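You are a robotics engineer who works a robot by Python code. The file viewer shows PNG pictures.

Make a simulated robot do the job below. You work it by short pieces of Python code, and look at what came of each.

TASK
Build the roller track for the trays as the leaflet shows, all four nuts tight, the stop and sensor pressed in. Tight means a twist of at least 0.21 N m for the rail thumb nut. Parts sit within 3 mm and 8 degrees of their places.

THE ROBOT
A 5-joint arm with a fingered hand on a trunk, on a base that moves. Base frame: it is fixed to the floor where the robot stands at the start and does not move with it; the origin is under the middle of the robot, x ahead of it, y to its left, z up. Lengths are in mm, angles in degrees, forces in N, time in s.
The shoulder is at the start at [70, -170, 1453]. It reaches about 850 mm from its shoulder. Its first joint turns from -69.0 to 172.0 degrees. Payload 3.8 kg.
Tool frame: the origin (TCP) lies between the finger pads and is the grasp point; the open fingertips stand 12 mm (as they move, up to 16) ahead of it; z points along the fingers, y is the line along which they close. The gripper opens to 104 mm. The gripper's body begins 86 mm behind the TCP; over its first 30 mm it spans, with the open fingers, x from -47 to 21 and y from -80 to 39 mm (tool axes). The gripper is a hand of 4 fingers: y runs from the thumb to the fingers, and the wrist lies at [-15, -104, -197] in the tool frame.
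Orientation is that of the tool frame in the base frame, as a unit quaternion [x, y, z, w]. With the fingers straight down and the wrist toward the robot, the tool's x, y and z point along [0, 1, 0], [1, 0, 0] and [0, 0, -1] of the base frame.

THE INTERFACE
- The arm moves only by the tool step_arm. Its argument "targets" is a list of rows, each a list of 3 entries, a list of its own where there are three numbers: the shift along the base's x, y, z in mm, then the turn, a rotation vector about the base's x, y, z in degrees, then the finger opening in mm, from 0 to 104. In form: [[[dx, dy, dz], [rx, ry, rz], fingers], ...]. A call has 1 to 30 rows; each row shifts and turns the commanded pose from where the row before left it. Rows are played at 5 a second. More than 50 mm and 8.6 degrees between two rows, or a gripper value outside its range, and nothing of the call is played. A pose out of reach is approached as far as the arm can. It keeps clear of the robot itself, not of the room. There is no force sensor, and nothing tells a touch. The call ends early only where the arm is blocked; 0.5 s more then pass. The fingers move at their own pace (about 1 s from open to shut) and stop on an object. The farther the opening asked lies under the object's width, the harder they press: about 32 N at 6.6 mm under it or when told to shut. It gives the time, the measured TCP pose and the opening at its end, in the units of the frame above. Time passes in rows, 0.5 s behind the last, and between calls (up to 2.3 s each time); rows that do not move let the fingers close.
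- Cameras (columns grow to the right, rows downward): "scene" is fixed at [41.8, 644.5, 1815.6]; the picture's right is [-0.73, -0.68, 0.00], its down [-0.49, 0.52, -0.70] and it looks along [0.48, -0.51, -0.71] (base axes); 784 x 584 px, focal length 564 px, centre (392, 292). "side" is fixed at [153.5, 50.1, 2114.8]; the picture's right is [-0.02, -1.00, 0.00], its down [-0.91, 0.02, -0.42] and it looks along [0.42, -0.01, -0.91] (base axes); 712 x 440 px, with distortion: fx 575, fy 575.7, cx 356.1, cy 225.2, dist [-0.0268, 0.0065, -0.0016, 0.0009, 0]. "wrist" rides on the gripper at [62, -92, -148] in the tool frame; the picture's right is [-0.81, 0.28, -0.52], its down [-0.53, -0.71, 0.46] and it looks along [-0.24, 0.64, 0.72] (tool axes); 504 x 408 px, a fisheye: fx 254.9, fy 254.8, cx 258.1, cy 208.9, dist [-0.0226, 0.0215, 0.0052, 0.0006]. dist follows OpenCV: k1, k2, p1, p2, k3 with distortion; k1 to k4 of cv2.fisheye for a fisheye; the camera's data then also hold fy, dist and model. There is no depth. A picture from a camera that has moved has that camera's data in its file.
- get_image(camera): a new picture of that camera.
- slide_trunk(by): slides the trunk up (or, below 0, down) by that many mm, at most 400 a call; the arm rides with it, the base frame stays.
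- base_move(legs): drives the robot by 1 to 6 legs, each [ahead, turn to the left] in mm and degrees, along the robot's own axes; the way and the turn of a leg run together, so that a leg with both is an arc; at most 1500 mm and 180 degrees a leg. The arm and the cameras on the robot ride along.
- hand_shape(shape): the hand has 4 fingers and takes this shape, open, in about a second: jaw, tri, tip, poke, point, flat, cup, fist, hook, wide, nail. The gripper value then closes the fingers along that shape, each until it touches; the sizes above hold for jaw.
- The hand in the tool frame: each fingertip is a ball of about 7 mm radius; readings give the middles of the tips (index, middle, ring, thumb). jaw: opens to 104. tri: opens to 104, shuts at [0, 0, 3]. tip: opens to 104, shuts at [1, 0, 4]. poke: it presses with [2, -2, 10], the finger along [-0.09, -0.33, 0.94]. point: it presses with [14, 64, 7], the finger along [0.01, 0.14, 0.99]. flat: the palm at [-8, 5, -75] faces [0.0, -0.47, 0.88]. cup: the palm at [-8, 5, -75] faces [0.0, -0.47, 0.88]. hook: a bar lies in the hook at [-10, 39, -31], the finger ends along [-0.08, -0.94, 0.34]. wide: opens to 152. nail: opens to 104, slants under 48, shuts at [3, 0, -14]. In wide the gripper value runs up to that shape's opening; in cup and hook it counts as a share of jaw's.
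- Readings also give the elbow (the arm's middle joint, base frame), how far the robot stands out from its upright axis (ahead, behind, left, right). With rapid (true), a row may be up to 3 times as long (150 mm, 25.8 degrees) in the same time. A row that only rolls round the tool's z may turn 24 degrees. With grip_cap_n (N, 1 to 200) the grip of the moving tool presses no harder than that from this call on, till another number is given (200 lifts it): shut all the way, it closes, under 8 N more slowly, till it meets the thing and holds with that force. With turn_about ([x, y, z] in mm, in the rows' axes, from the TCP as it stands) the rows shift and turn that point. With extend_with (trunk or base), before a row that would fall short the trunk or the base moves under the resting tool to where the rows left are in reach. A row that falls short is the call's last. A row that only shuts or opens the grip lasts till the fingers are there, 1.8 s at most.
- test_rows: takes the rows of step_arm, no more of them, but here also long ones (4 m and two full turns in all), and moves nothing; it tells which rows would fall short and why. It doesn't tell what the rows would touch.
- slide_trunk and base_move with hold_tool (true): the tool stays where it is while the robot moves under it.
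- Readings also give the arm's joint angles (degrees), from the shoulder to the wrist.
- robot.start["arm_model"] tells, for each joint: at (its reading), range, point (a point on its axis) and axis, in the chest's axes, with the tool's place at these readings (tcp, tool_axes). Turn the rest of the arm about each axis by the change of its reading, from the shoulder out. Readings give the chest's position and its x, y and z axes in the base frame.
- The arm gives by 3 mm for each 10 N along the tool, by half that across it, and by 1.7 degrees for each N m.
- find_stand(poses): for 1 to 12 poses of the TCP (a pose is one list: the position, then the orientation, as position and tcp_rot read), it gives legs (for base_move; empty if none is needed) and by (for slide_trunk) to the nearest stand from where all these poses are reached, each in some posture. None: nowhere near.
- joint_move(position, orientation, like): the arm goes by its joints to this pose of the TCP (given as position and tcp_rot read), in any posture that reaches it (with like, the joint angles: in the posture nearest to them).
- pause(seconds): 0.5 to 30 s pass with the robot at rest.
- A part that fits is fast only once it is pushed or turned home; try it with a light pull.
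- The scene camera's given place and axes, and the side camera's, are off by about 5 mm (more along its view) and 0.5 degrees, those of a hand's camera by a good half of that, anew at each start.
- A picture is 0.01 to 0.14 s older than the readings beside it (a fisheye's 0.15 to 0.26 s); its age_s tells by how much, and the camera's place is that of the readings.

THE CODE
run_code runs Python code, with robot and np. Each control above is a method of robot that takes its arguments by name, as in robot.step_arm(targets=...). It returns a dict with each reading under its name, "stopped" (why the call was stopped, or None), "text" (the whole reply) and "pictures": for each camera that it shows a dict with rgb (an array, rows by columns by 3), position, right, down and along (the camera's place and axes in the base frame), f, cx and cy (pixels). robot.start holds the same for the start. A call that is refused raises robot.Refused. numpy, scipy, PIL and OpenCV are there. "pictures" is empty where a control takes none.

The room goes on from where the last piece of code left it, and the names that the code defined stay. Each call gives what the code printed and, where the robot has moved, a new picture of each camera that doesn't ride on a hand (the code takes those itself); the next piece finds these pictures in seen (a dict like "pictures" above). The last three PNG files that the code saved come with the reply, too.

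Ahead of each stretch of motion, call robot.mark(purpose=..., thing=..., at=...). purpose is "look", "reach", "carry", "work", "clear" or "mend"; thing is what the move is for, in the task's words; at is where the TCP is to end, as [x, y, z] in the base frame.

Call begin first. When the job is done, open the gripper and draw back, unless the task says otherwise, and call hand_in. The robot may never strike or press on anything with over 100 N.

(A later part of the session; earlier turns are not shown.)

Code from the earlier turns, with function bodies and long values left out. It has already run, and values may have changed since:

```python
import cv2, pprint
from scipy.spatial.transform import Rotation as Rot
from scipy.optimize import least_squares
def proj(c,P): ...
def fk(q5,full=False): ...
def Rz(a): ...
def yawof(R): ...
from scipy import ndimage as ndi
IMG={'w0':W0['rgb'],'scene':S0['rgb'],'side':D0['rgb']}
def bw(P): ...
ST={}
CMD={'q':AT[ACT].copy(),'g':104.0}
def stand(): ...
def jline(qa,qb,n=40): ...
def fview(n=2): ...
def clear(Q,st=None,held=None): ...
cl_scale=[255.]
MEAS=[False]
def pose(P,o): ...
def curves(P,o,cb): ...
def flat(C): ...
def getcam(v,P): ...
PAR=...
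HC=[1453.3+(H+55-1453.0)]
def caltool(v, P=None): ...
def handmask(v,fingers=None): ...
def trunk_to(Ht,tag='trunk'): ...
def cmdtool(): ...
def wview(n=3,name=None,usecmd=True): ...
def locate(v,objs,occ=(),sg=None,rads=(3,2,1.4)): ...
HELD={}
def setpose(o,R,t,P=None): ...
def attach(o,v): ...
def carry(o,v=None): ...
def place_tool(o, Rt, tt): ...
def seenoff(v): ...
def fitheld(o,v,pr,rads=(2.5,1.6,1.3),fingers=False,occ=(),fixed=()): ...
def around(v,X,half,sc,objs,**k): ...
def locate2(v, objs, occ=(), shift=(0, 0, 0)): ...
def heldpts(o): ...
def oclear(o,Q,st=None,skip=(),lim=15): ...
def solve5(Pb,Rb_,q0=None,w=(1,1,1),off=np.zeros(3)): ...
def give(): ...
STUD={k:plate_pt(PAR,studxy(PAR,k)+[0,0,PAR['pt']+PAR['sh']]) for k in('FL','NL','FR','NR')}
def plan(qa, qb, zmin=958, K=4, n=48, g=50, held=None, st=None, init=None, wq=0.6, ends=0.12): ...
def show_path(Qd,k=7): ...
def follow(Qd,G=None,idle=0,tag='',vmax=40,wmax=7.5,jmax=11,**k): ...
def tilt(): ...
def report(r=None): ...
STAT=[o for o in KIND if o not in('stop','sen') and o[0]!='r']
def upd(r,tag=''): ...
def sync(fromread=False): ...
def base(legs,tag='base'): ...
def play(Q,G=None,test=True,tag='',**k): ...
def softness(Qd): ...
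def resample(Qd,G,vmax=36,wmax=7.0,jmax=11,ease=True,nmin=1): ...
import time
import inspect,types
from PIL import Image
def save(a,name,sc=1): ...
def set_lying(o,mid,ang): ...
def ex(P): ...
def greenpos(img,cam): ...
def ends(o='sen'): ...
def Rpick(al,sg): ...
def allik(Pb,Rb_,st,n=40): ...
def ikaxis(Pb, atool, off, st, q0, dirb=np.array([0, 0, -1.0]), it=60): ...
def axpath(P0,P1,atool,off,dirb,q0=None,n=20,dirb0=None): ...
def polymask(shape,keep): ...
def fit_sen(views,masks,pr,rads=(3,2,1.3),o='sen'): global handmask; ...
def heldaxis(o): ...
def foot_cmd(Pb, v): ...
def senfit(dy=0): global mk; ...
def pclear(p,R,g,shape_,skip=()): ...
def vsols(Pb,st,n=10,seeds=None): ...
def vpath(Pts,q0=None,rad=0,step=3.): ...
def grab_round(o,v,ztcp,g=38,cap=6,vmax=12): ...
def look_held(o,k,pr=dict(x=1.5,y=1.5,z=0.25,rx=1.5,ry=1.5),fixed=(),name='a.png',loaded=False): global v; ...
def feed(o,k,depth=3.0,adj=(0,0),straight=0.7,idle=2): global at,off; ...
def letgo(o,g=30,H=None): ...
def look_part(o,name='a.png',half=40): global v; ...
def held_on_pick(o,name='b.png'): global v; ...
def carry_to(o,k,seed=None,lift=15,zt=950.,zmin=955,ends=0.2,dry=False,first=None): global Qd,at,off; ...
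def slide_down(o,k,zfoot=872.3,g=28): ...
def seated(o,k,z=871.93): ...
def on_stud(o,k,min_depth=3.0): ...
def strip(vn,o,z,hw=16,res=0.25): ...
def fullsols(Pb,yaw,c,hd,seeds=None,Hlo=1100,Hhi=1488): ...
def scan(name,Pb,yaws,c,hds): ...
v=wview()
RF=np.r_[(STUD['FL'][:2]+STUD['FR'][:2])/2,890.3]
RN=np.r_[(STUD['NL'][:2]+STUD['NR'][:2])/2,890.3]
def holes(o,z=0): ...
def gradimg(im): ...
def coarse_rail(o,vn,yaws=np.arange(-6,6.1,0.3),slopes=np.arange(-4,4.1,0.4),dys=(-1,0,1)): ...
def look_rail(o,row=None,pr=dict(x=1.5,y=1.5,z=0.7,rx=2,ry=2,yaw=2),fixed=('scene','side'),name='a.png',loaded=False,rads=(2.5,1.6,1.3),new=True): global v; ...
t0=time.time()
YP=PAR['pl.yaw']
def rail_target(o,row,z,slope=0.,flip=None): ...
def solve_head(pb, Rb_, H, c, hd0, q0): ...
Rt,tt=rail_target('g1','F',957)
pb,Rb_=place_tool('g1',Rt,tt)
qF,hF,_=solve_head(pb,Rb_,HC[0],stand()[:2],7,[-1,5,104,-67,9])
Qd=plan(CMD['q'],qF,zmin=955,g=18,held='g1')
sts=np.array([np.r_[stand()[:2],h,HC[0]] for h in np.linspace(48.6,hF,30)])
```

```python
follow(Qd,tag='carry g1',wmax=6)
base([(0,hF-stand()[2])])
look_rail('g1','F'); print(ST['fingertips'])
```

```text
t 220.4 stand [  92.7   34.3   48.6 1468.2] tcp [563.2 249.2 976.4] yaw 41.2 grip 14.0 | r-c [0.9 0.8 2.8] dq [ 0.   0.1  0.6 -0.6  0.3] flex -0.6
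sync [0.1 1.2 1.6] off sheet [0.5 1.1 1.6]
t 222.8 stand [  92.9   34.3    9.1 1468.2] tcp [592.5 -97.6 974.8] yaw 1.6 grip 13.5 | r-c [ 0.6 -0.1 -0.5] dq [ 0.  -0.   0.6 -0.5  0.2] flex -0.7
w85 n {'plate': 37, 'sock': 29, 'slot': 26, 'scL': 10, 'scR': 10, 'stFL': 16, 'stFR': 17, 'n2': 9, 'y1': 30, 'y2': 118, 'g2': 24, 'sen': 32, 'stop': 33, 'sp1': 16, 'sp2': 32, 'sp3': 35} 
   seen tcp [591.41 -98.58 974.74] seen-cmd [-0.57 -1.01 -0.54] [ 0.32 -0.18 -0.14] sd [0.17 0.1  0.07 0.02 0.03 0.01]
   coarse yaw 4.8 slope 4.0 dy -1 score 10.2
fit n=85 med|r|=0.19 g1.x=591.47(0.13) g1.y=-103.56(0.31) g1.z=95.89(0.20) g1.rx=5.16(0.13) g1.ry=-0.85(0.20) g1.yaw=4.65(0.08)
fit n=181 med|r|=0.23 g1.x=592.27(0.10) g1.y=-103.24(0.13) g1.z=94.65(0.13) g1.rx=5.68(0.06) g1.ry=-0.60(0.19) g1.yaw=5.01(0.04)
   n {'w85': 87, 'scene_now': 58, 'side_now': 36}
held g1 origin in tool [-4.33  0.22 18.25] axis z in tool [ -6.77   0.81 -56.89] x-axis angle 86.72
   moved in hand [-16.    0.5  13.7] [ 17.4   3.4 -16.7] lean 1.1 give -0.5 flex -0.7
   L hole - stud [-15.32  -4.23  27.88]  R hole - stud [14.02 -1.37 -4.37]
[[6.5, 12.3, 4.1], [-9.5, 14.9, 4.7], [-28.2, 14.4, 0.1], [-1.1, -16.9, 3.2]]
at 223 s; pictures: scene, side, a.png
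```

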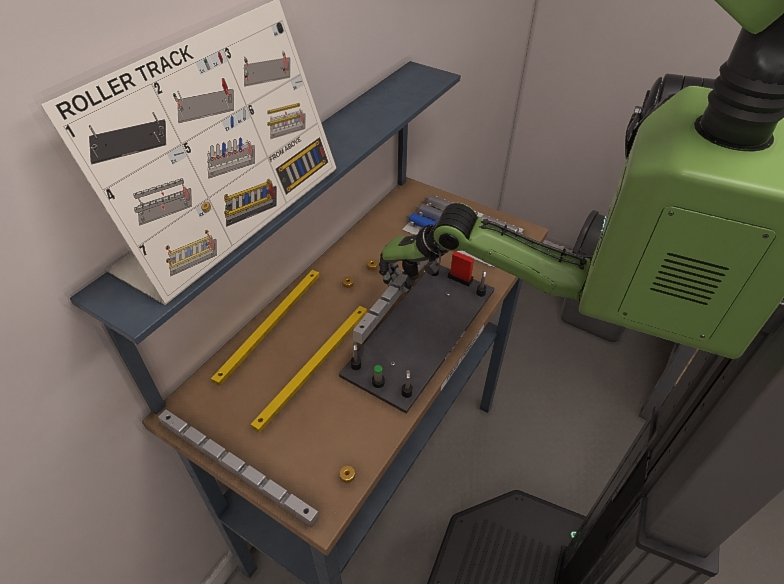

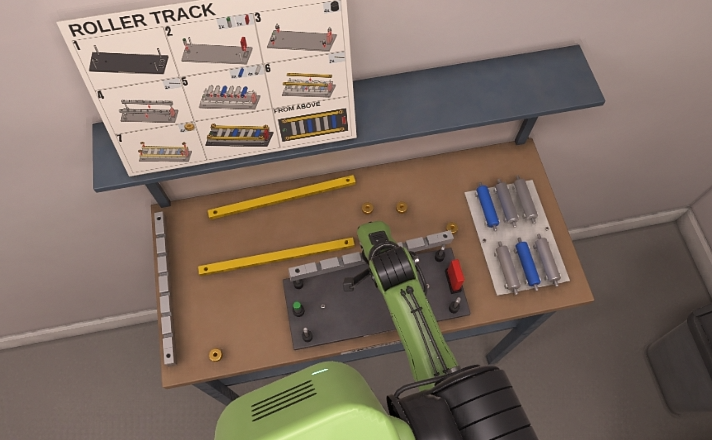

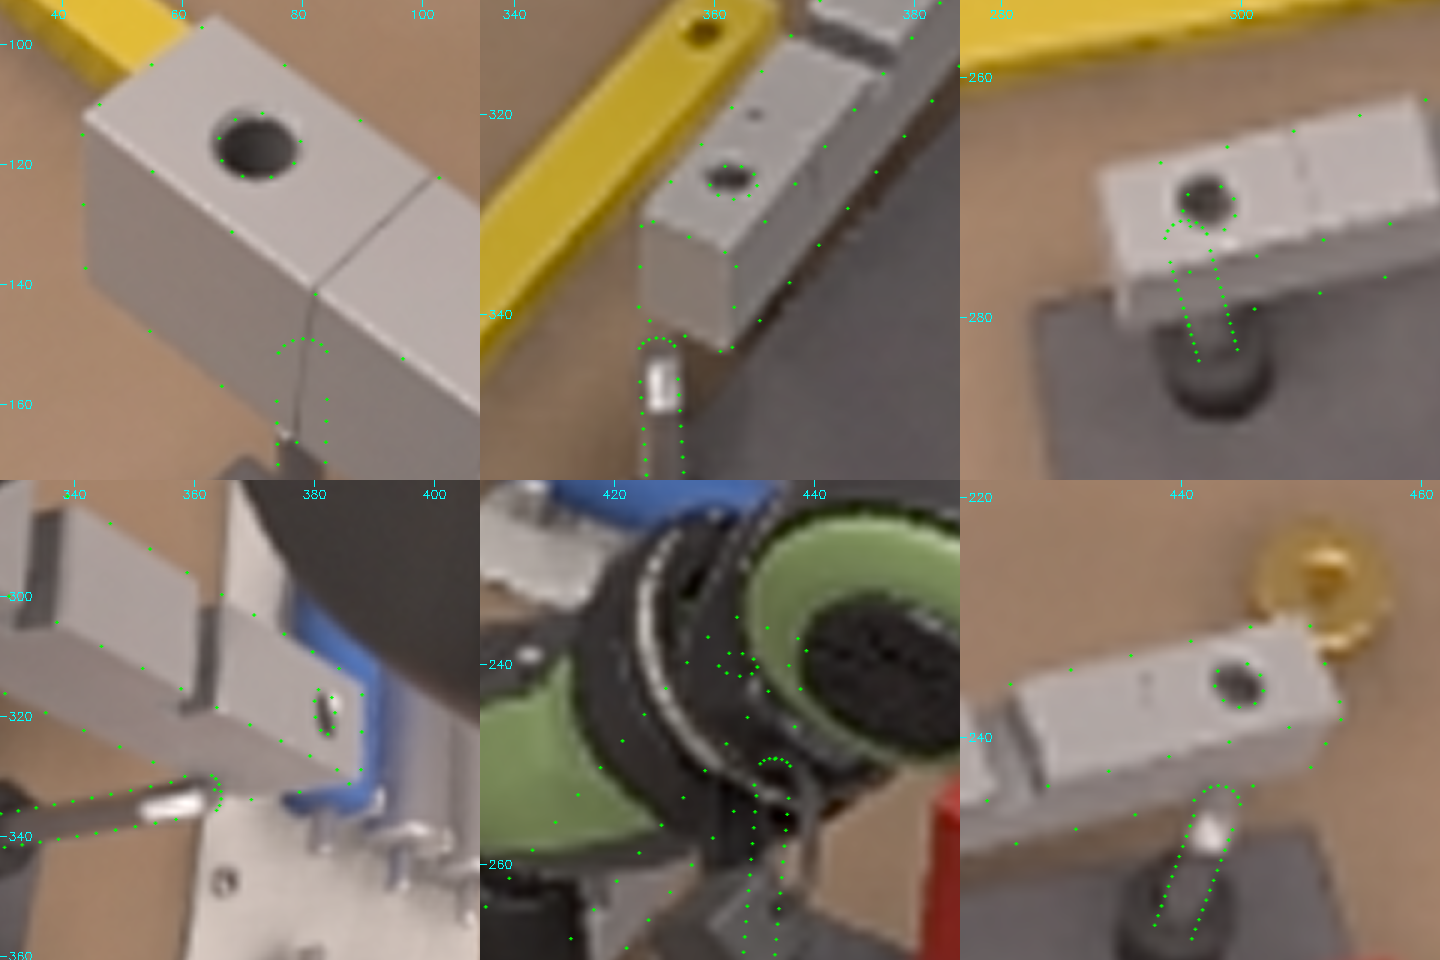

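```python
robot.mark(purpose='mend',thing='grey rail',at=bw(cmdtool()[0]+[0,0,14]).round(0).tolist())
p,R=cmdtool()
q1,ep,er=solve5(p+[0,0,14],R,w=(1,1,3)); print(er)
Qd=jline(CMD['q'],q1,4)
play(np.vstack([Qd[:1],Qd[:1],Qd[1:],Qd[-1:],Qd[-1:]]),tag='lift clear',grip_cap_n=22)
look_rail('g1','F'); print(ST['fingertips'])
```

```text
[0.1  0.01 0.01]
t 224.2 stand [  92.9   34.3    9.1 1468.2] tcp [592.4 -99.3 988.5] yaw 1.5 grip 11.7 | r-c [ 0.4 -1.8 -0.8] dq [-0.3  0.2  0.6 -0.2  0.5] flex -0.4
w86 n {'plate': 40, 'sock': 29, 'slot': 30, 'scL': 10, 'scR': 10, 'stFL': 19, 'stFR': 21, 'n2': 11, 'y1': 31, 'y2': 118, 'g2': 28, 'sen': 30, 'stop': 33, 'sp1': 23, 'sp2': 36, 'sp3': 33} 
   seen tcp [590.89 -97.22 988.73] seen-cmd [-1.1   0.35 -0.55] [ 0.32 -0.14 -0.18] sd [0.16 0.11 0.07 0.02 0.03 0.01]
   coarse yaw -6.0 slope -1.2 dy 0 score 10.7
fit n=94 med|r|=0.14 g1.x=591.27(0.14) g1.y=-100.75(0.36) g1.z=108.87(0.17) g1.rx=4.17(0.12) g1.ry=0.41(0.21) g1.yaw=-1.26(0.09)
fit n=174 med|r|=0.17 g1.x=591.23(0.11) g1.y=-101.24(0.18) g1.z=109.01(0.13) g1.rx=4.34(0.07) g1.ry=0.27(0.20) g1.yaw=-1.10(0.05)
   n {'w86': 93, 'scene_now': 50, 'side_now': 31}
held g1 origin in tool [-3.65 -0.26 17.86] axis z in tool [ -5.55   1.71 -57.01] x-axis angle 92.67
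   moved in hand [17.   1.6 -3. ] [-18.   -0.2   3.8] lean -0.4 give -0.8 flex -0.4
   L hole - stud [ 1.32 -1.3  38.59]  R hole - stud [-4.72 -0.3  13.64]
[[8.2, 13.5, 3.8], [-10.8, 14.3, 3.6], [-27.4, 14.2, -0.5], [1.6, -14.5, 2.5]]
at 224 s; pictures: scene, side, a.png
```

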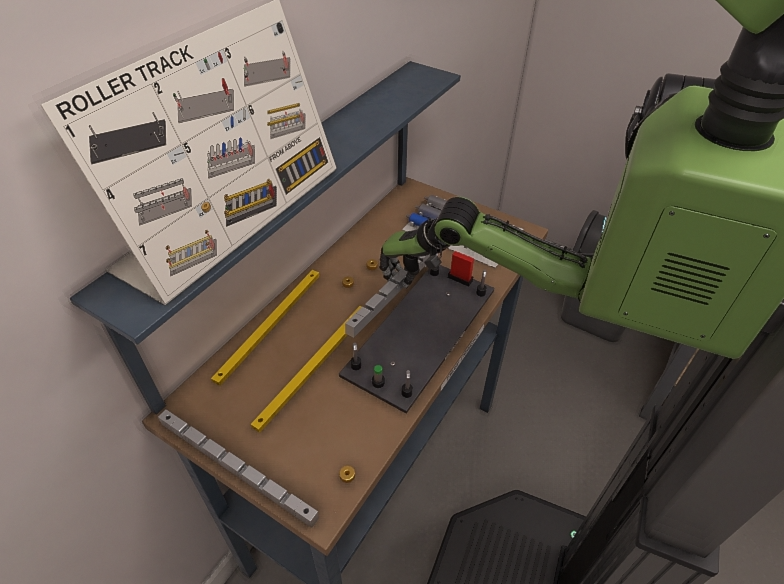

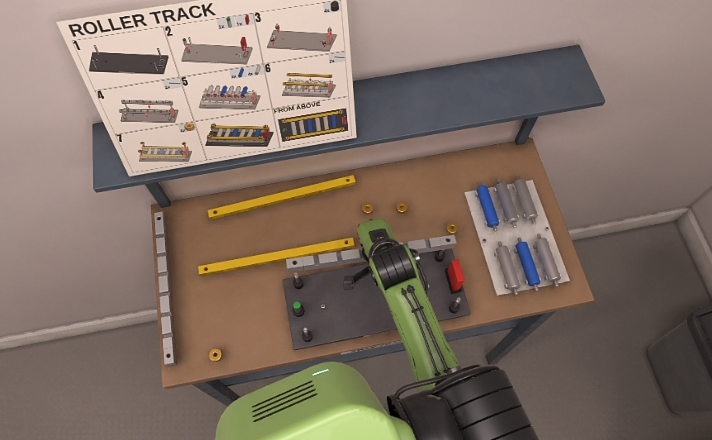

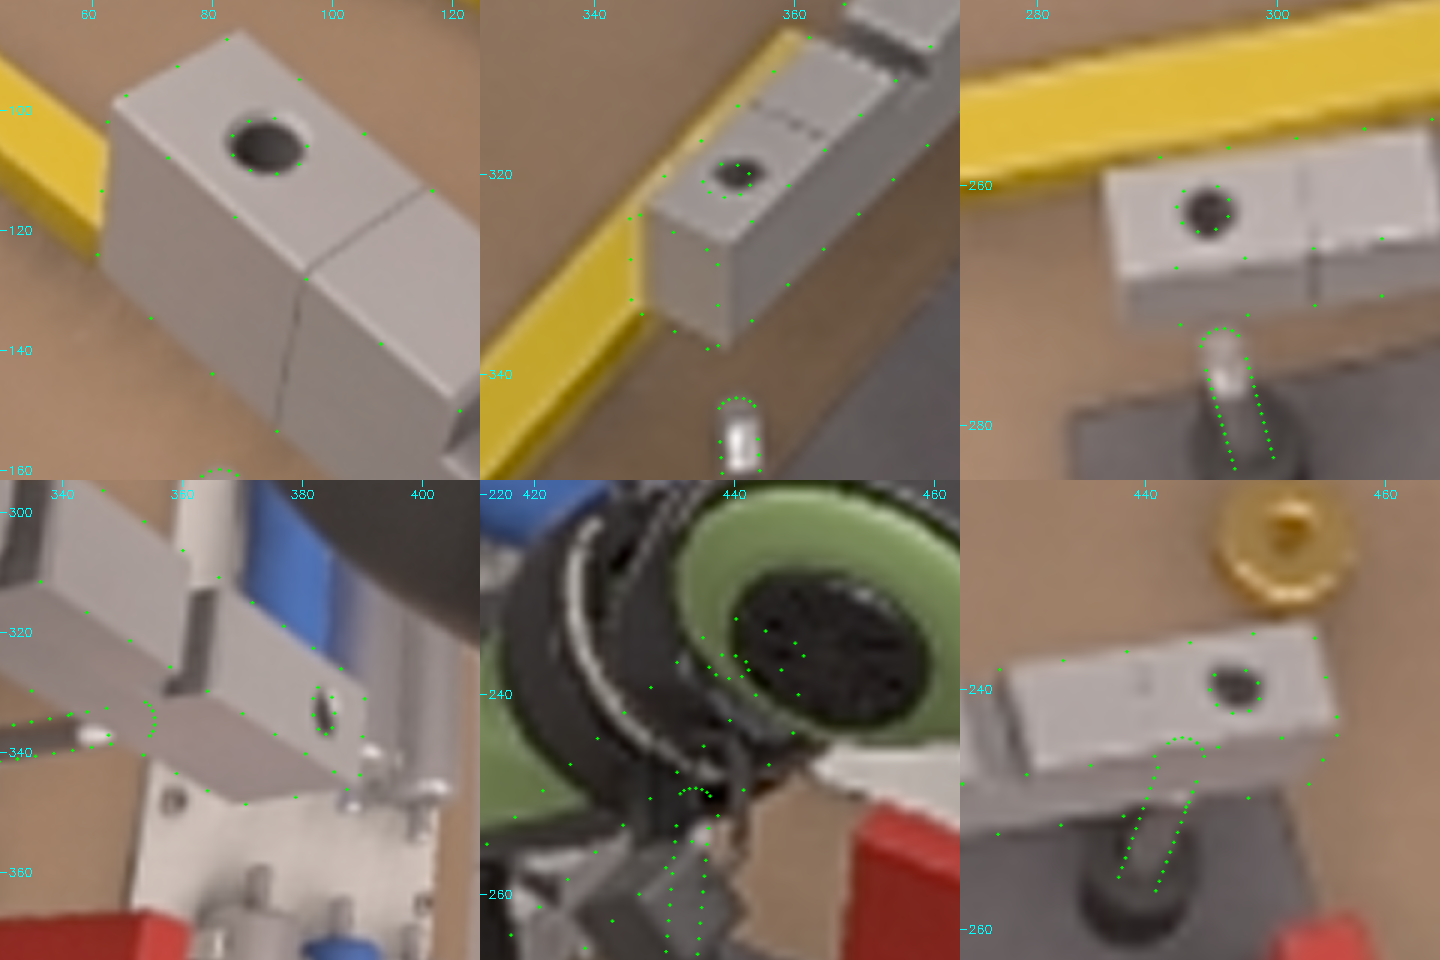

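```python
for sl in(3.5,2.5,1.5,0.7,0):
    Rt,tt=rail_target('g1','F',957,slope=sl); pb,Rb_=place_tool('g1',Rt,tt)
    for H in(HC[0],HC[0]-20): q,h,e=solve_head(pb,Rb_,H,stand()[:2],9,CMD['q']); print(sl,H,q.round(1),round(h,2),round(e,3))
print(CMD['q'],stand())
```

```text
3.5 1468.193882404325 [ -4.5   9.1 108.1 -65.5  11.2] 10.7 0.0
3.5 1448.193882404325 [ -3.1   7.9 111.  -69.6   9.3] 9.48 0.0
2.5 1468.193882404325 [ -7.3  14.  109.9 -65.7  17.5] 14.8 0.0
2.5 1448.193882404325 [ -5.2  11.9 112.5 -69.8  14.2] 12.81 0.0
1.5 1468.193882404325 [-10.7  19.5 111.7 -65.8  24.9] 19.21 0.0
1.5 1448.193882404325 [ -7.7  16.2 114.  -70.   19.6] 16.21 0.0
0.7 1468.193882404325 [-14.3  24.6 113.2 -65.7  32.2] 23.17 0.0
0.7 1448.193882404325 [ -9.9  19.8 115.1 -70.2  24.3] 19.0 0.0
0 1468.193882404325 [-18.7  30.4 114.5 -65.4  40.7] 27.41 0.0
0 1448.193882404325 [-12.1  23.1 116.1 -70.3  28.7] 21.5 0.0
[ -2.92   7.58 109.84 -69.1    9.8 ] [  92.95   34.31    9.12 1468.19]
at 224 s; pictures: none, as the robot has not moved
```

```python
def rail_q(o,v,end,Pend,yaw=None,lean=0.,H=None,q0=None,held=None):
    # joints that put the seen hole (bottom centre) of that end at Pend, with the rail's yaw and lean given and its slope left free
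    Rh,th=HELD[o] if held is None else held; dp,dR=seenoff(v); st=stand(); H=st[3] if H is None else H; Rs=Rz(st[2]); sg=np.sign((caltool(v)[1]@Rh)[1,1]); yaw=YP if yaw is None else yaw
    def get(q):
        p,R=fk(q); p=Rs@p+[st[0],st[1],H]+dp; R=dR@Rs@R; Ro=R@Rh; to=p+R@th; ax=Ro[:,1]*sg
        return to+ax*PAR['sl']/2,to-ax*PAR['sl']/2,np.degrees(np.arctan2(-ax[0],ax[1])),np.degrees(Ro[2,0])*sg,np.degrees(np.arcsin(ax[2]))
    def f(q):
        L,Rr,ya,le,sl=get(q); return np.r_[{'L':L,'R':Rr,'C':(L+Rr)/2}[end]-Pend,5*(ya-yaw),3*(le-lean)]
    r=least_squares(f,CMD['q'] if q0 is None else q0); g=get(r.x); assert np.abs(r.fun).max()<0.05,r.fun
    return r.x,g
q1,g=rail_q('g1',v,'R',STUD['FR']+[0,0,3.5]); print(q1,g)
robot.mark(purpose='carry',thing='grey rail',at=bw(RF+[0,4,18]).round(0).tolist())
Qd=jline(CMD['q'],q1,4); play(np.vstack([Qd[1:],Qd[-1:],Qd[-1:]]),tag='line up')
look_rail('g1','F'); print(ST['fingertips'])
```

```text
[ -3.17   7.31 107.67 -66.29   8.57] (array([593.1 ,  63.86, 970.83]), array([ 592.75, -265.51,  948.34]), np.float64(-0.061516082715670696), np.float64(1.0574460409080846e-13), np.float64(3.9069121760895924))
t 225.6 stand [  92.9   34.3    9.1 1468.2] tcp [593.7 -96.3 976.1] yaw 2.6 grip 11.4 | r-c [ 0.2  0.7 -1.8] dq [-0.2  0.1  0.4 -0.1  0.3] flex -0.4
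w87 n {'plate': 37, 'sock': 29, 'slot': 24, 'scL': 10, 'scR': 10, 'stFL': 27, 'stFR': 17, 'n2': 5, 'y1': 36, 'y2': 117, 'g2': 25, 'sen': 31, 'stop': 30, 'sp1': 15, 'sp2': 34, 'sp3': 34} 
   seen tcp [592.72 -96.21 976.58] seen-cmd [-0.78  0.82 -1.3 ] [ 0.25 -0.08 -0.07] sd [0.15 0.1  0.07 0.02 0.03 0.01]
   coarse yaw -0.0 slope 0.4 dy 0 score 11.2
fit n=94 med|r|=0.12 g1.x=593.21(0.14) g1.y=-99.54(0.37) g1.z=96.72(0.16) g1.rx=4.26(0.13) g1.ry=0.15(0.20) g1.yaw=-0.07(0.09)
fit n=184 med|r|=0.13 g1.x=593.14(0.10) g1.y=-100.53(0.12) g1.z=96.88(0.12) g1.rx=4.55(0.05) g1.ry=0.02(0.19) g1.yaw=0.13(0.04)
   n {'w87': 90, 'scene_now': 60, 'side_now': 34}
held g1 origin in tool [-3.8  -0.36 17.88] axis z in tool [ -6.26   1.63 -56.93] x-axis angle 92.59
   moved in hand [-0.3 -0.3  2. ] [ 0.2 -0.  -2.1] lean -0.0 give -1.8 flex -0.4
   L hole - stud [-0.35 -0.61 27.07]  R hole - stud [0.78 0.43 0.89]
[[8.2, 13.5, 3.8], [-10.8, 14.3, 3.6], [-27.8, 13.0, 0.0], [1.6, -14.5, 2.5]]
at 226 s; pictures: scene, side, a.png
```

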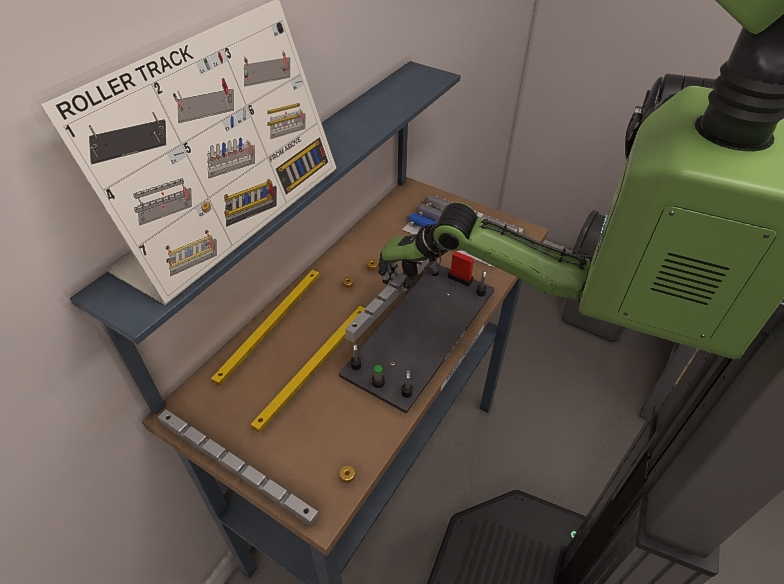

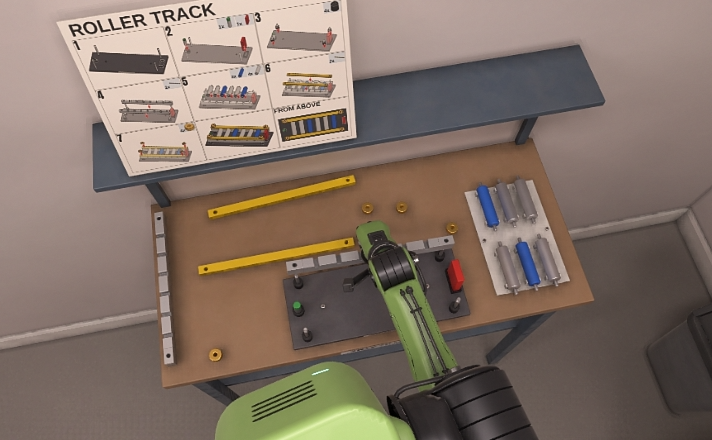

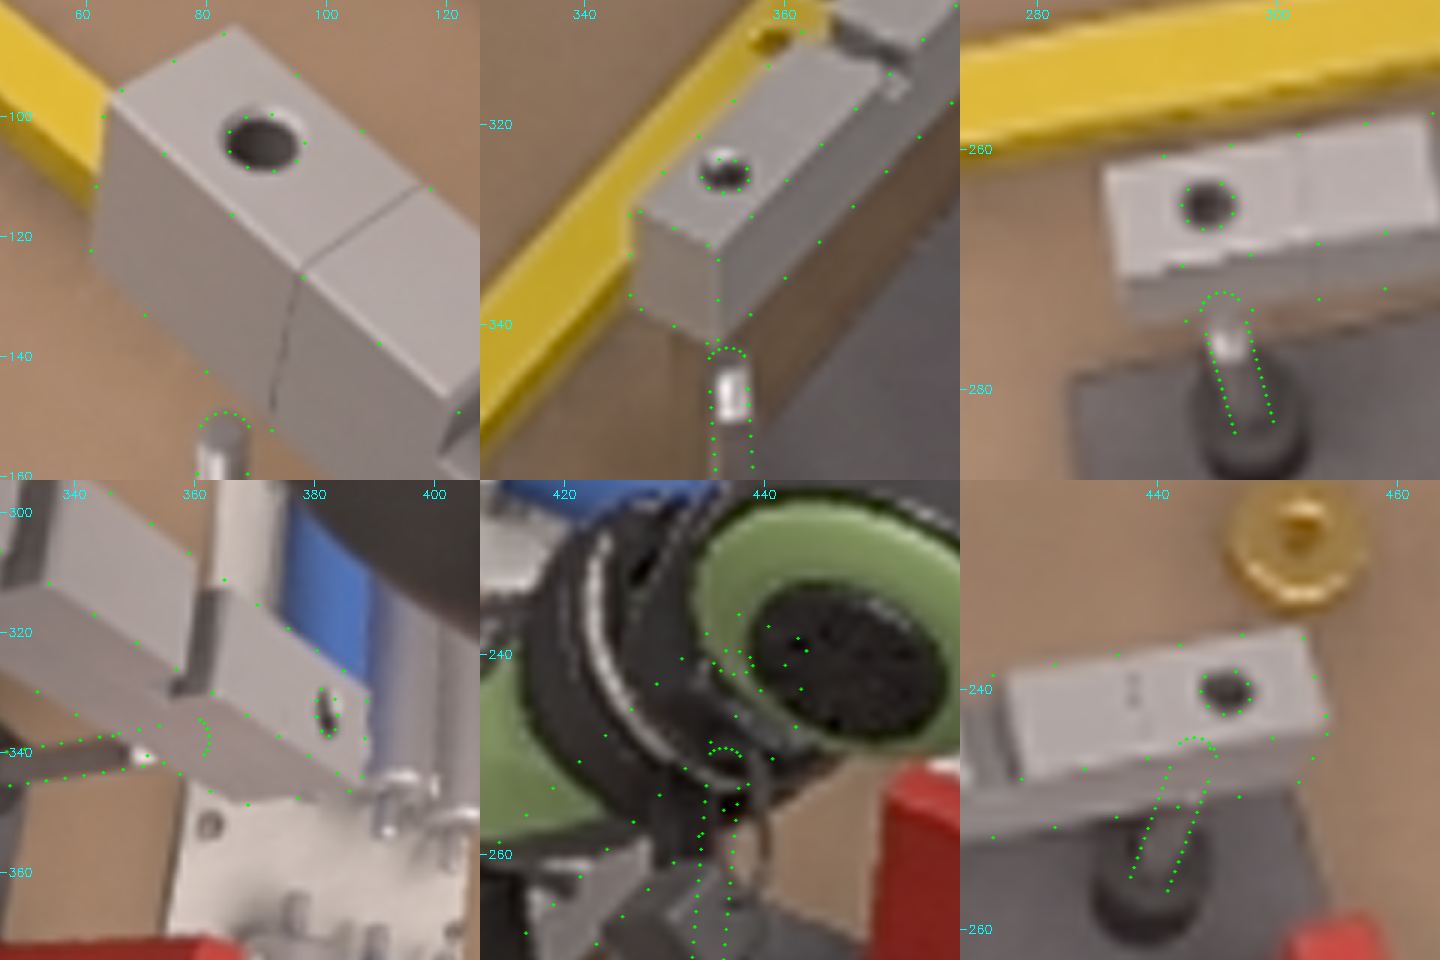

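```python
trunk_to(HC[0]-12)
look_rail('g1','F',loaded=True); print(ST['fingertips'])
```

```text
t 226.2 stand [  93.1   34.1    9.1 1456.2] tcp [593.6 -97.1 965. ] yaw 2.6 grip 11.4 | r-c [ 0.  -0.1 -0.9] dq [-0.1  0.1  0.2 -0.   0.3] flex -0.6
w88 n {'plate': 37, 'sock': 29, 'slot': 25, 'scL': 10, 'scR': 10, 'stFL': 20, 'stFR': 12, 'n2': 4, 'y1': 34, 'y2': 118, 'g2': 23, 'sen': 31, 'stop': 30, 'sp1': 9, 'sp2': 35, 'sp3': 35} 
   seen tcp [593.43 -96.53 969.08] seen-cmd [-0.07  0.5   3.2 ] [ 0.24 -0.12 -0.14] sd [0.17 0.1  0.07 0.02 0.03 0.01]
   coarse yaw -0.3 slope -0.4 dy 0 score 10.8
fit n=94 med|r|=0.13 g1.x=594.08(0.14) g1.y=-100.16(0.38) g1.z=88.99(0.17) g1.rx=3.72(0.13) g1.ry=0.24(0.21) g1.yaw=-0.34(0.10)
fit n=187 med|r|=0.33 g1.x=593.71(0.12) g1.y=-100.66(0.14) g1.z=89.42(0.12) g1.rx=3.97(0.05) g1.ry=0.14(0.22) g1.yaw=-0.14(0.04)
   n {'w88': 93, 'scene_now': 61, 'side_now': 33}
held g1 origin in tool [-3.59 -0.5  17.83] axis z in tool [ -5.7    1.82 -56.98] x-axis angle 92.81
   moved in hand [ 0.5  0.3 -1.6] [-0.8  0.1  1.7] lean -0.1 give -0.9 flex -0.6
   L hole - stud [ 1.03 -0.61 17.95]  R hole - stud [ 0.54  0.18 -4.9 ]
[[8.2, 13.5, 3.8], [-10.8, 14.3, 3.6], [-27.8, 13.0, 0.0], [1.6, -14.5, 2.5]]
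at 226 s; pictures: scene, side, a.png
```

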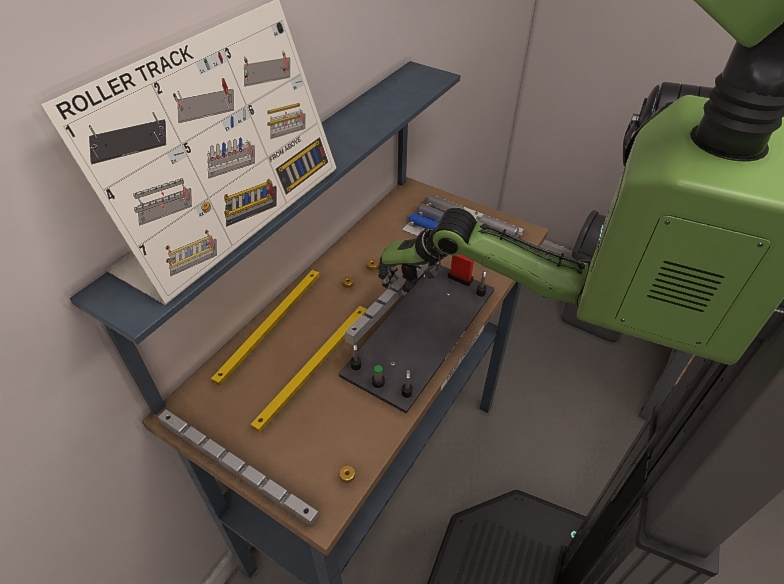

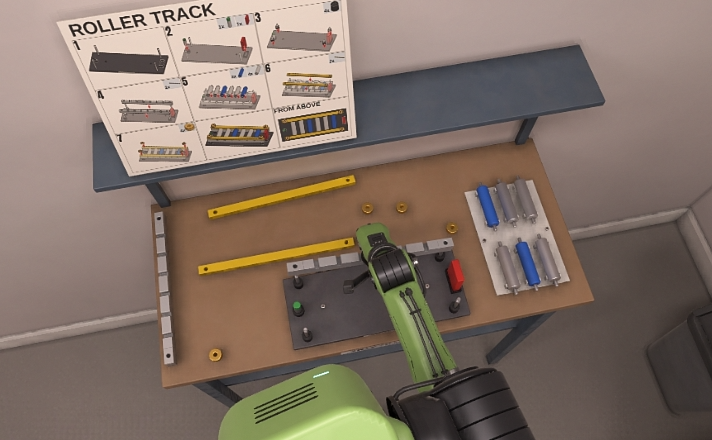

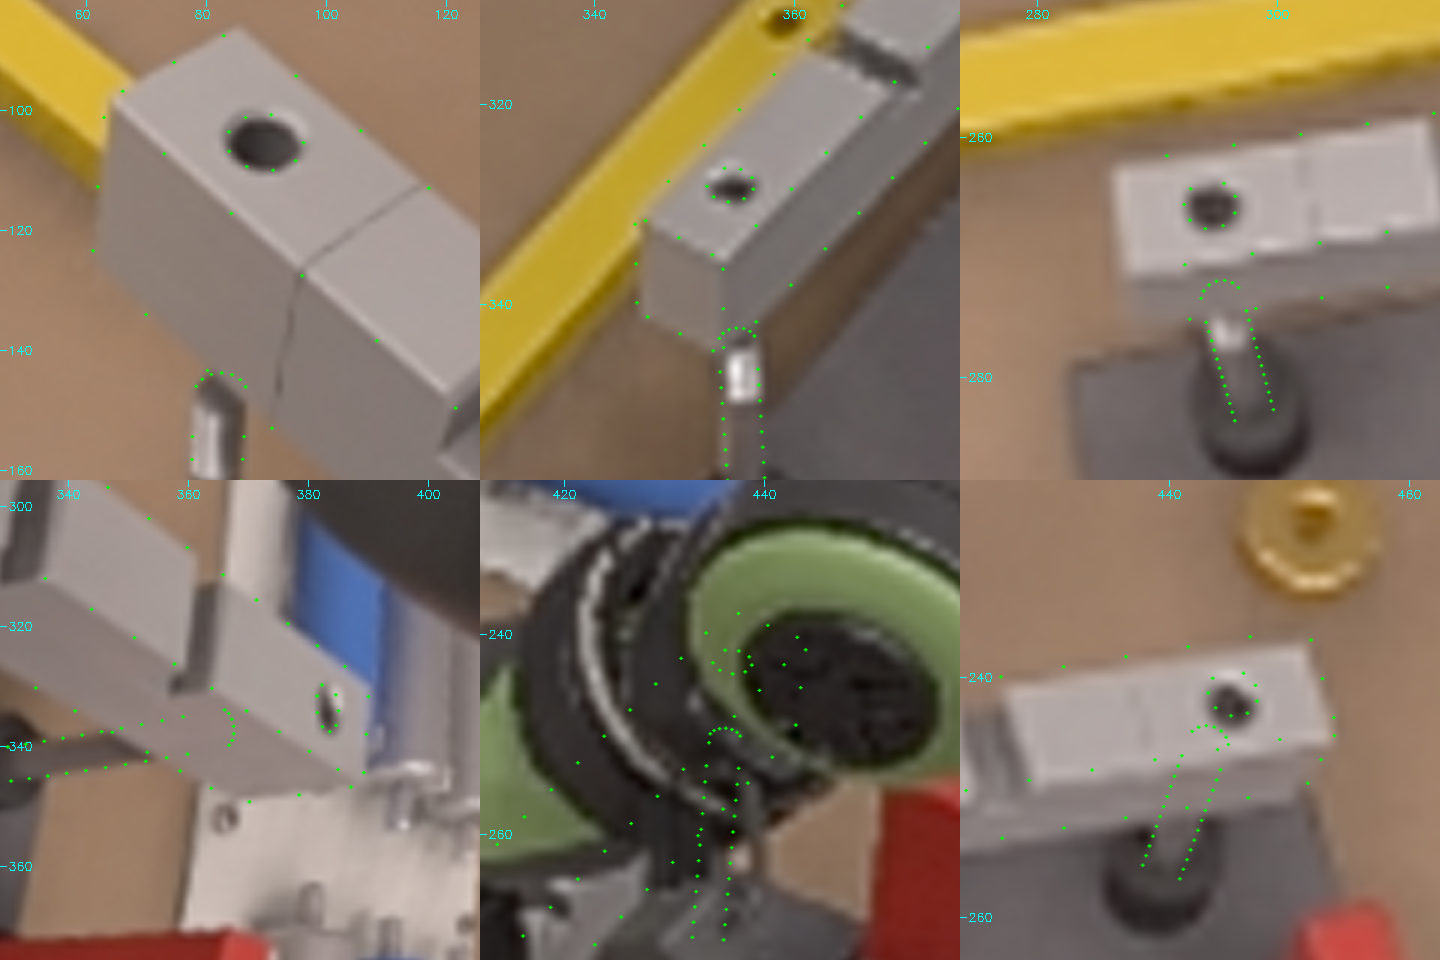

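```python
def rail_step(d,idle=2,n=4,tag='rail'):
    p,R=cmdtool(); q1,ep,er=solve5(p+np.array(d,float),R,w=(1,1,4)); Qd=jline(CMD['q'],q1,n); print('turn left over',er.round(2))
    play(np.vstack([Qd[1:]]+[Qd[-1:]]*idle),tag=tag)
rail_step([-0.4,0,-10])
look_rail('g1','F',loaded=True); print(ST['fingertips'])
```

```text
turn left over [-0.14 -0.01 -0.01]
t 227.3 stand [  93.3   34.8    9.2 1456.2] tcp [593.  -95.8 957.4] yaw 2.8 grip 11.8 | r-c [-0.1  1.2  1.5] dq [-0.1  0.1  0.4 -0.1  0.2] flex -0.4
w89 n {'plate': 32, 'sock': 29, 'slot': 24, 'scL': 10, 'scR': 10, 'stFL': 17, 'stFR': 8, 'n4': 5, 'y1': 34, 'y2': 118, 'g2': 19, 'sen': 32, 'stop': 30, 'sp1': 5, 'sp2': 32, 'sp3': 33} 
   seen tcp [593.17 -94.99 956.35] seen-cmd [0.07 2.04 0.47] [ 0.15 -0.22  0.02] sd [0.17 0.1  0.06 0.02 0.03 0.01]
   coarse yaw -0.6 slope -2.4 dy 0 score 11.2
fit n=95 med|r|=0.12 g1.x=593.90(0.14) g1.y=-99.90(0.38) g1.z=76.61(0.18) g1.rx=1.71(0.13) g1.ry=0.33(0.20) g1.yaw=-0.47(0.10)
fit n=188 med|r|=0.13 g1.x=593.63(0.10) g1.y=-100.90(0.13) g1.z=77.00(0.12) g1.rx=2.06(0.05) g1.ry=0.25(0.20) g1.yaw=-0.20(0.04)
   n {'w89': 91, 'scene_now': 60, 'side_now': 37}
held g1 origin in tool [-5.4  -0.44 17.57] axis z in tool [ -3.76   2.08 -57.14] x-axis angle 93.05
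   moved in hand [ 0.9 -1.5 -5.3] [-0.6 -2.1  5.9] lean -0.3 give 1.5 flex -0.4
   L hole - stud [ 1.11 -0.56  0.04]  R hole - stud [  0.29  -0.35 -11.83]
[[5.0, 13.9, 3.7], [-10.8, 14.3, 3.6], [-27.8, 13.0, 0.0], [1.1, -15.1, 2.6]]
at 227 s; pictures: scene, side, a.png
```

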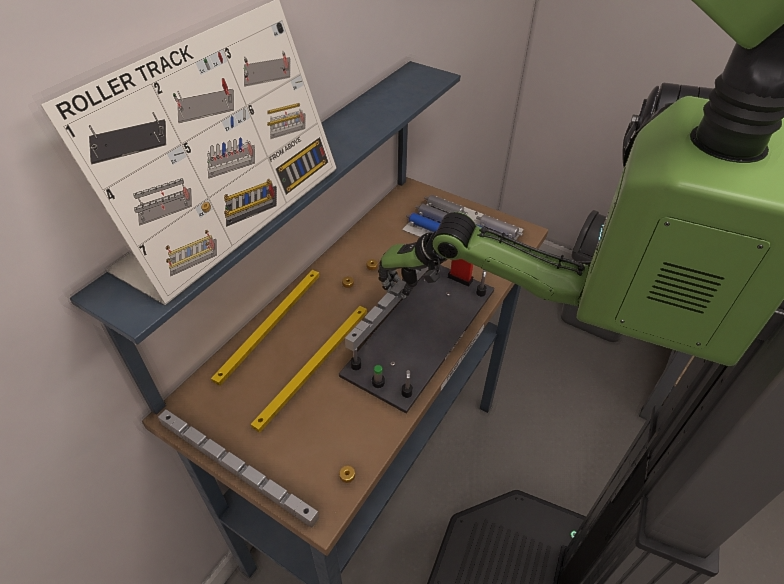

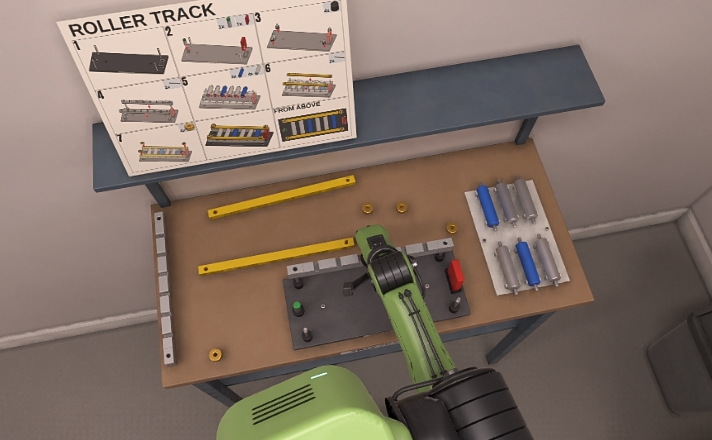

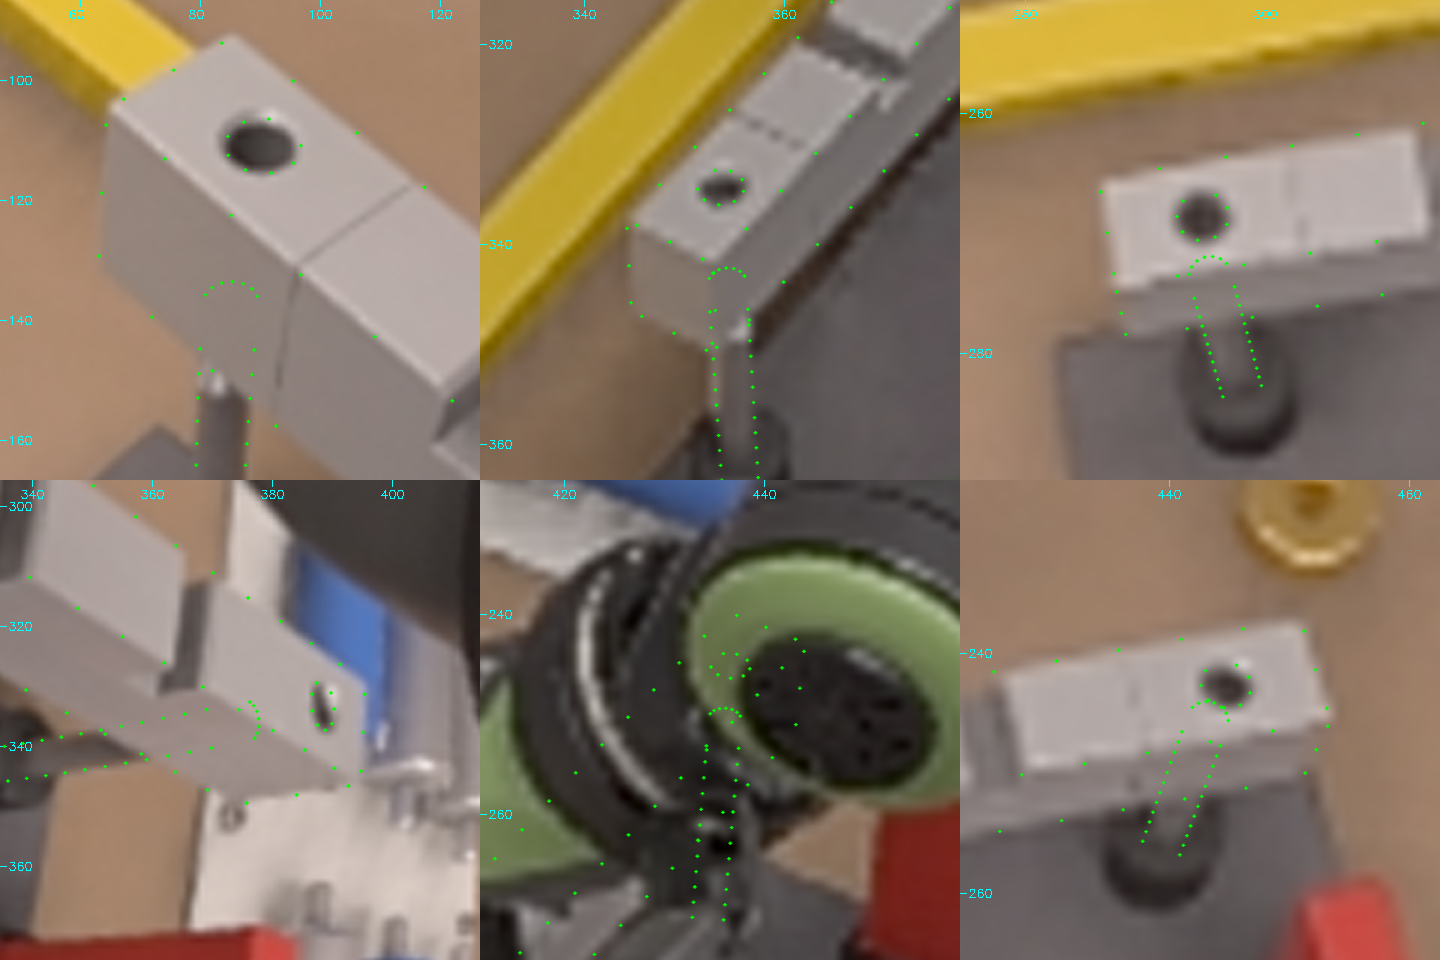

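```python
p,R=cmdtool(); Qs=[solve5(p+np.array(d,float),R,w=(1,1,4))[0] for d in([-0.5,-0.4,-0.3],[-1.0,-0.8,-1],[-1.0,-0.8,-2.5],[-0.9,-0.8,-4])]
play(np.vstack(Qs+[Qs[-1]]*2),tag='left end on')
look_rail('g1','F',loaded=True); print(ST['fingertips'])
```

```text
t 228.6 stand [  93.3   34.8    9.2 1456.2] tcp [592.9 -95.1 952.1] yaw 2.9 grip 11.8 | r-c [0.7 2.8 0.2] dq [-0.  -0.   0.3 -0.   0. ] flex -0.5
w90 n {'plate': 31, 'sock': 29, 'slot': 26, 'scL': 10, 'scR': 10, 'stFL': 13, 'stFR': 8, 'n4': 3, 'y1': 35, 'y2': 118, 'g2': 18, 'sen': 32, 'stop': 30, 'sp1': 5, 'sp2': 33, 'sp3': 33} 
   seen tcp [592.5  -94.95 952.29] seen-cmd [0.3  2.88 0.41] [ 0.25 -0.23  0.09] sd [0.17 0.09 0.06 0.02 0.03 0.01]
   coarse yaw -0.0 slope -1.6 dy 0 score 11.1
fit n=93 med|r|=0.13 g1.x=593.34(0.14) g1.y=-99.41(0.40) g1.z=72.27(0.19) g1.rx=0.12(0.14) g1.ry=0.57(0.21) g1.yaw=-0.39(0.10)
fit n=176 med|r|=0.12 g1.x=593.17(0.11) g1.y=-100.72(0.20) g1.z=72.64(0.14) g1.rx=0.52(0.08) g1.ry=0.38(0.20) g1.yaw=-0.10(0.05)
   n {'w90': 92, 'scene_now': 49, 'side_now': 35}
held g1 origin in tool [-5.28 -0.25 17.87] axis z in tool [ -2.23   2.33 -57.21] x-axis angle 93.02
   moved in hand [ 0.1  0.2 -4.7] [0.3 0.  4.1] lean -0.4 give 0.2 flex -0.5
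   L hole - stud [ 0.36 -0.29 -8.75]  R hole - stud [  0.12  -0.27 -11.77]
[[5.0, 13.9, 3.7], [-10.8, 14.3, 3.6], [-27.8, 13.0, 0.0], [1.1, -15.1, 2.6]]
at 229 s; pictures: scene, side, a.png
```

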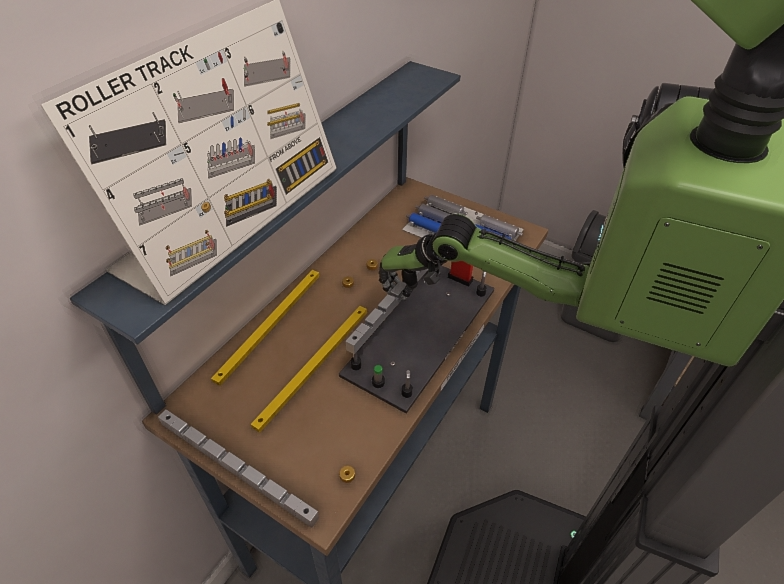

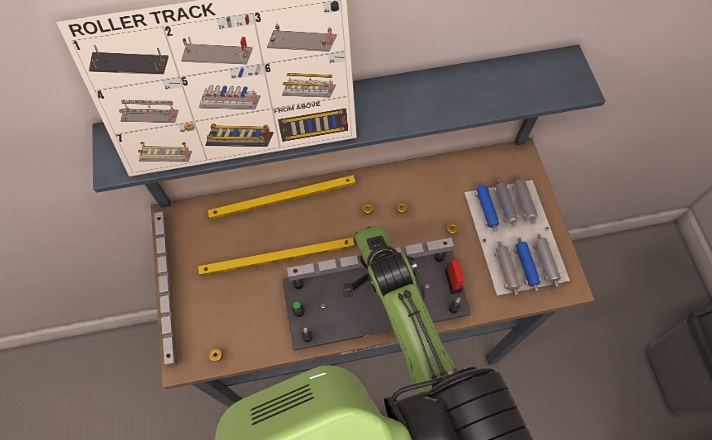

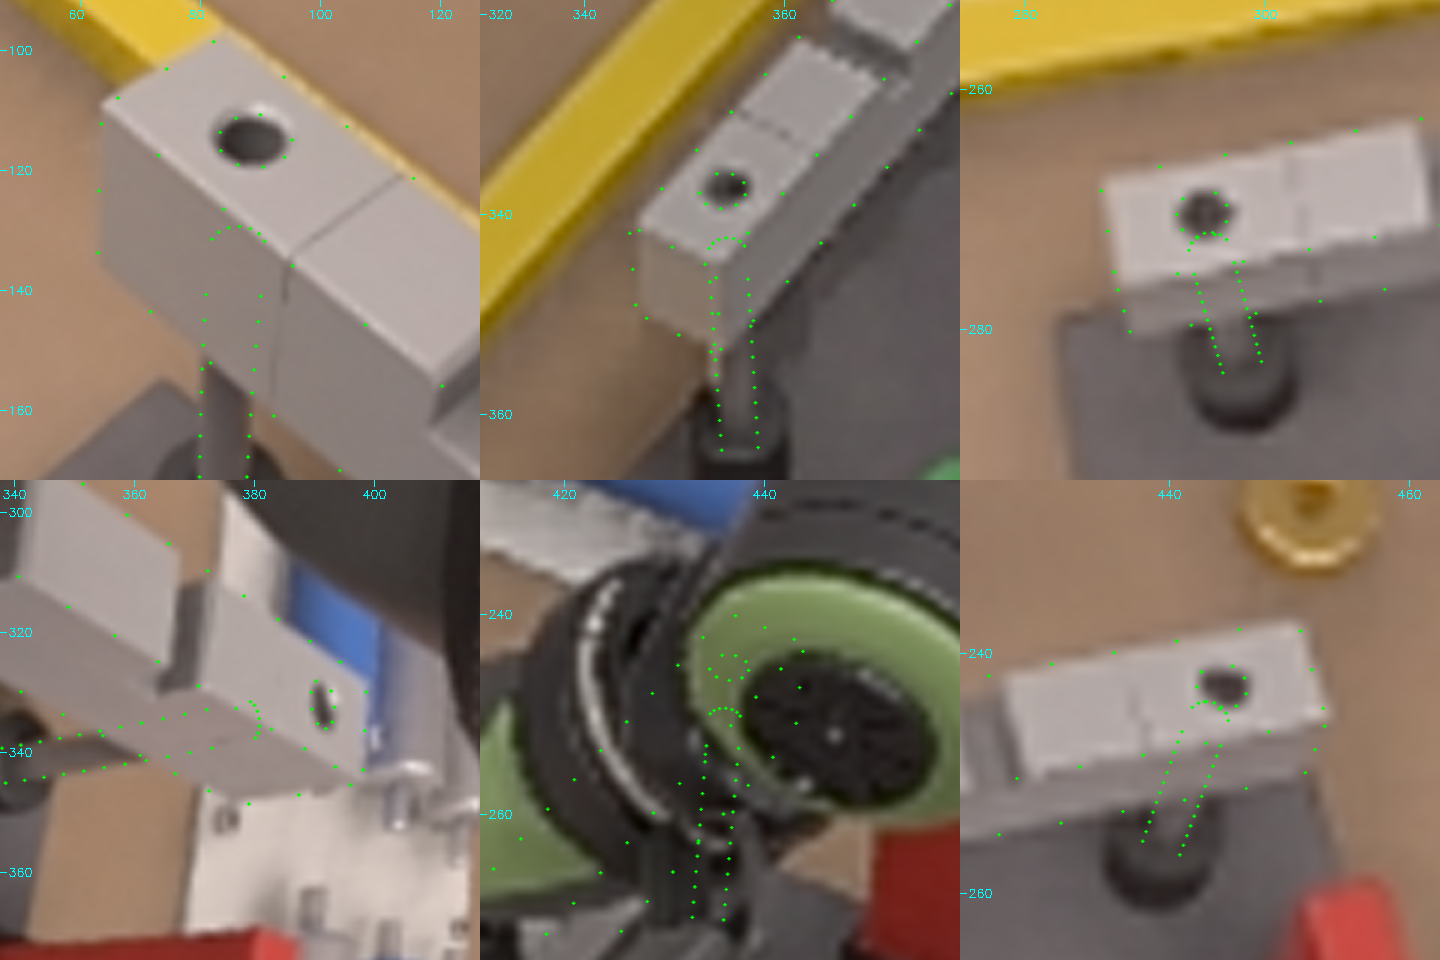

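```python
rail_step([0,2.0,-4],idle=0,n=3)
trunk_to(HC[0]-20)
look_rail('g1','F',loaded=True); print(ST['fingertips'])
```

```text
turn left over [-0.27 -0.02 -0.01]
t 229.5 stand [  93.4   35.     9.2 1456.2] tcp [592.5 -94.3 948.9] yaw 3.0 grip 11.8 | r-c [0.3 1.6 1. ] dq [-0.1 -0.   0.2  0.1 -0. ] flex -0.4
t 230.4 stand [  93.5   35.     9.2 1436.2] tcp [593.1 -96.2 927.3] yaw 3.1 grip 11.8 | r-c [ 0.9 -0.4 -0.6] dq [-0.1 -0.   0.2  0.1 -0. ] flex -0.4
w91 n {'plate': 10, 'sock': 29, 'slot': 18, 'scL': 10, 'scR': 10, 'stFL': 7, 'stFR': 10, 'n4': 9, 'y1': 70, 'y2': 115, 'g2': 4, 'sen': 30, 'stop': 30, 'sp2': 26, 'sp3': 23} 
   seen tcp [592.48 -93.98 926.23] seen-cmd [ 0.27  1.85 -1.65] [ 0.12 -0.17  0.18] sd [0.18 0.09 0.06 0.02 0.03 0.01]
   coarse yaw -0.3 slope -0.4 dy 0 score 11.1
fit n=90 med|r|=0.07 g1.x=592.96(0.14) g1.y=-100.30(0.37) g1.z=46.80(0.19) g1.rx=0.35(0.13) g1.ry=0.88(0.20) g1.yaw=-0.22(0.10)
fit n=200 med|r|=0.13 g1.x=592.77(0.10) g1.y=-101.00(0.13) g1.z=47.14(0.12) g1.rx=0.64(0.06) g1.ry=0.73(0.19) g1.yaw=-0.02(0.04)
   n {'w91': 91, 'scene_now': 58, 'side_now': 51}
held g1 origin in tool [-6.56 -0.64 17.32] axis z in tool [ -2.22   2.56 -57.2 ] x-axis angle 93.03
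   moved in hand [-0.3 -1.3  0.5] [-0.4 -1.3  0.6] lean -0.7 give -0.6 flex -0.4
   L hole - stud [ -0.27  -0.57 -33.92]  R hole - stud [ -0.04  -0.55 -37.59]
[[5.0, 13.9, 3.7], [-12.0, 13.8, 4.1], [-26.8, 14.0, 0.2], [-0.3, -15.5, 3.1]]
at 230 s; pictures: scene, side, a.png
```

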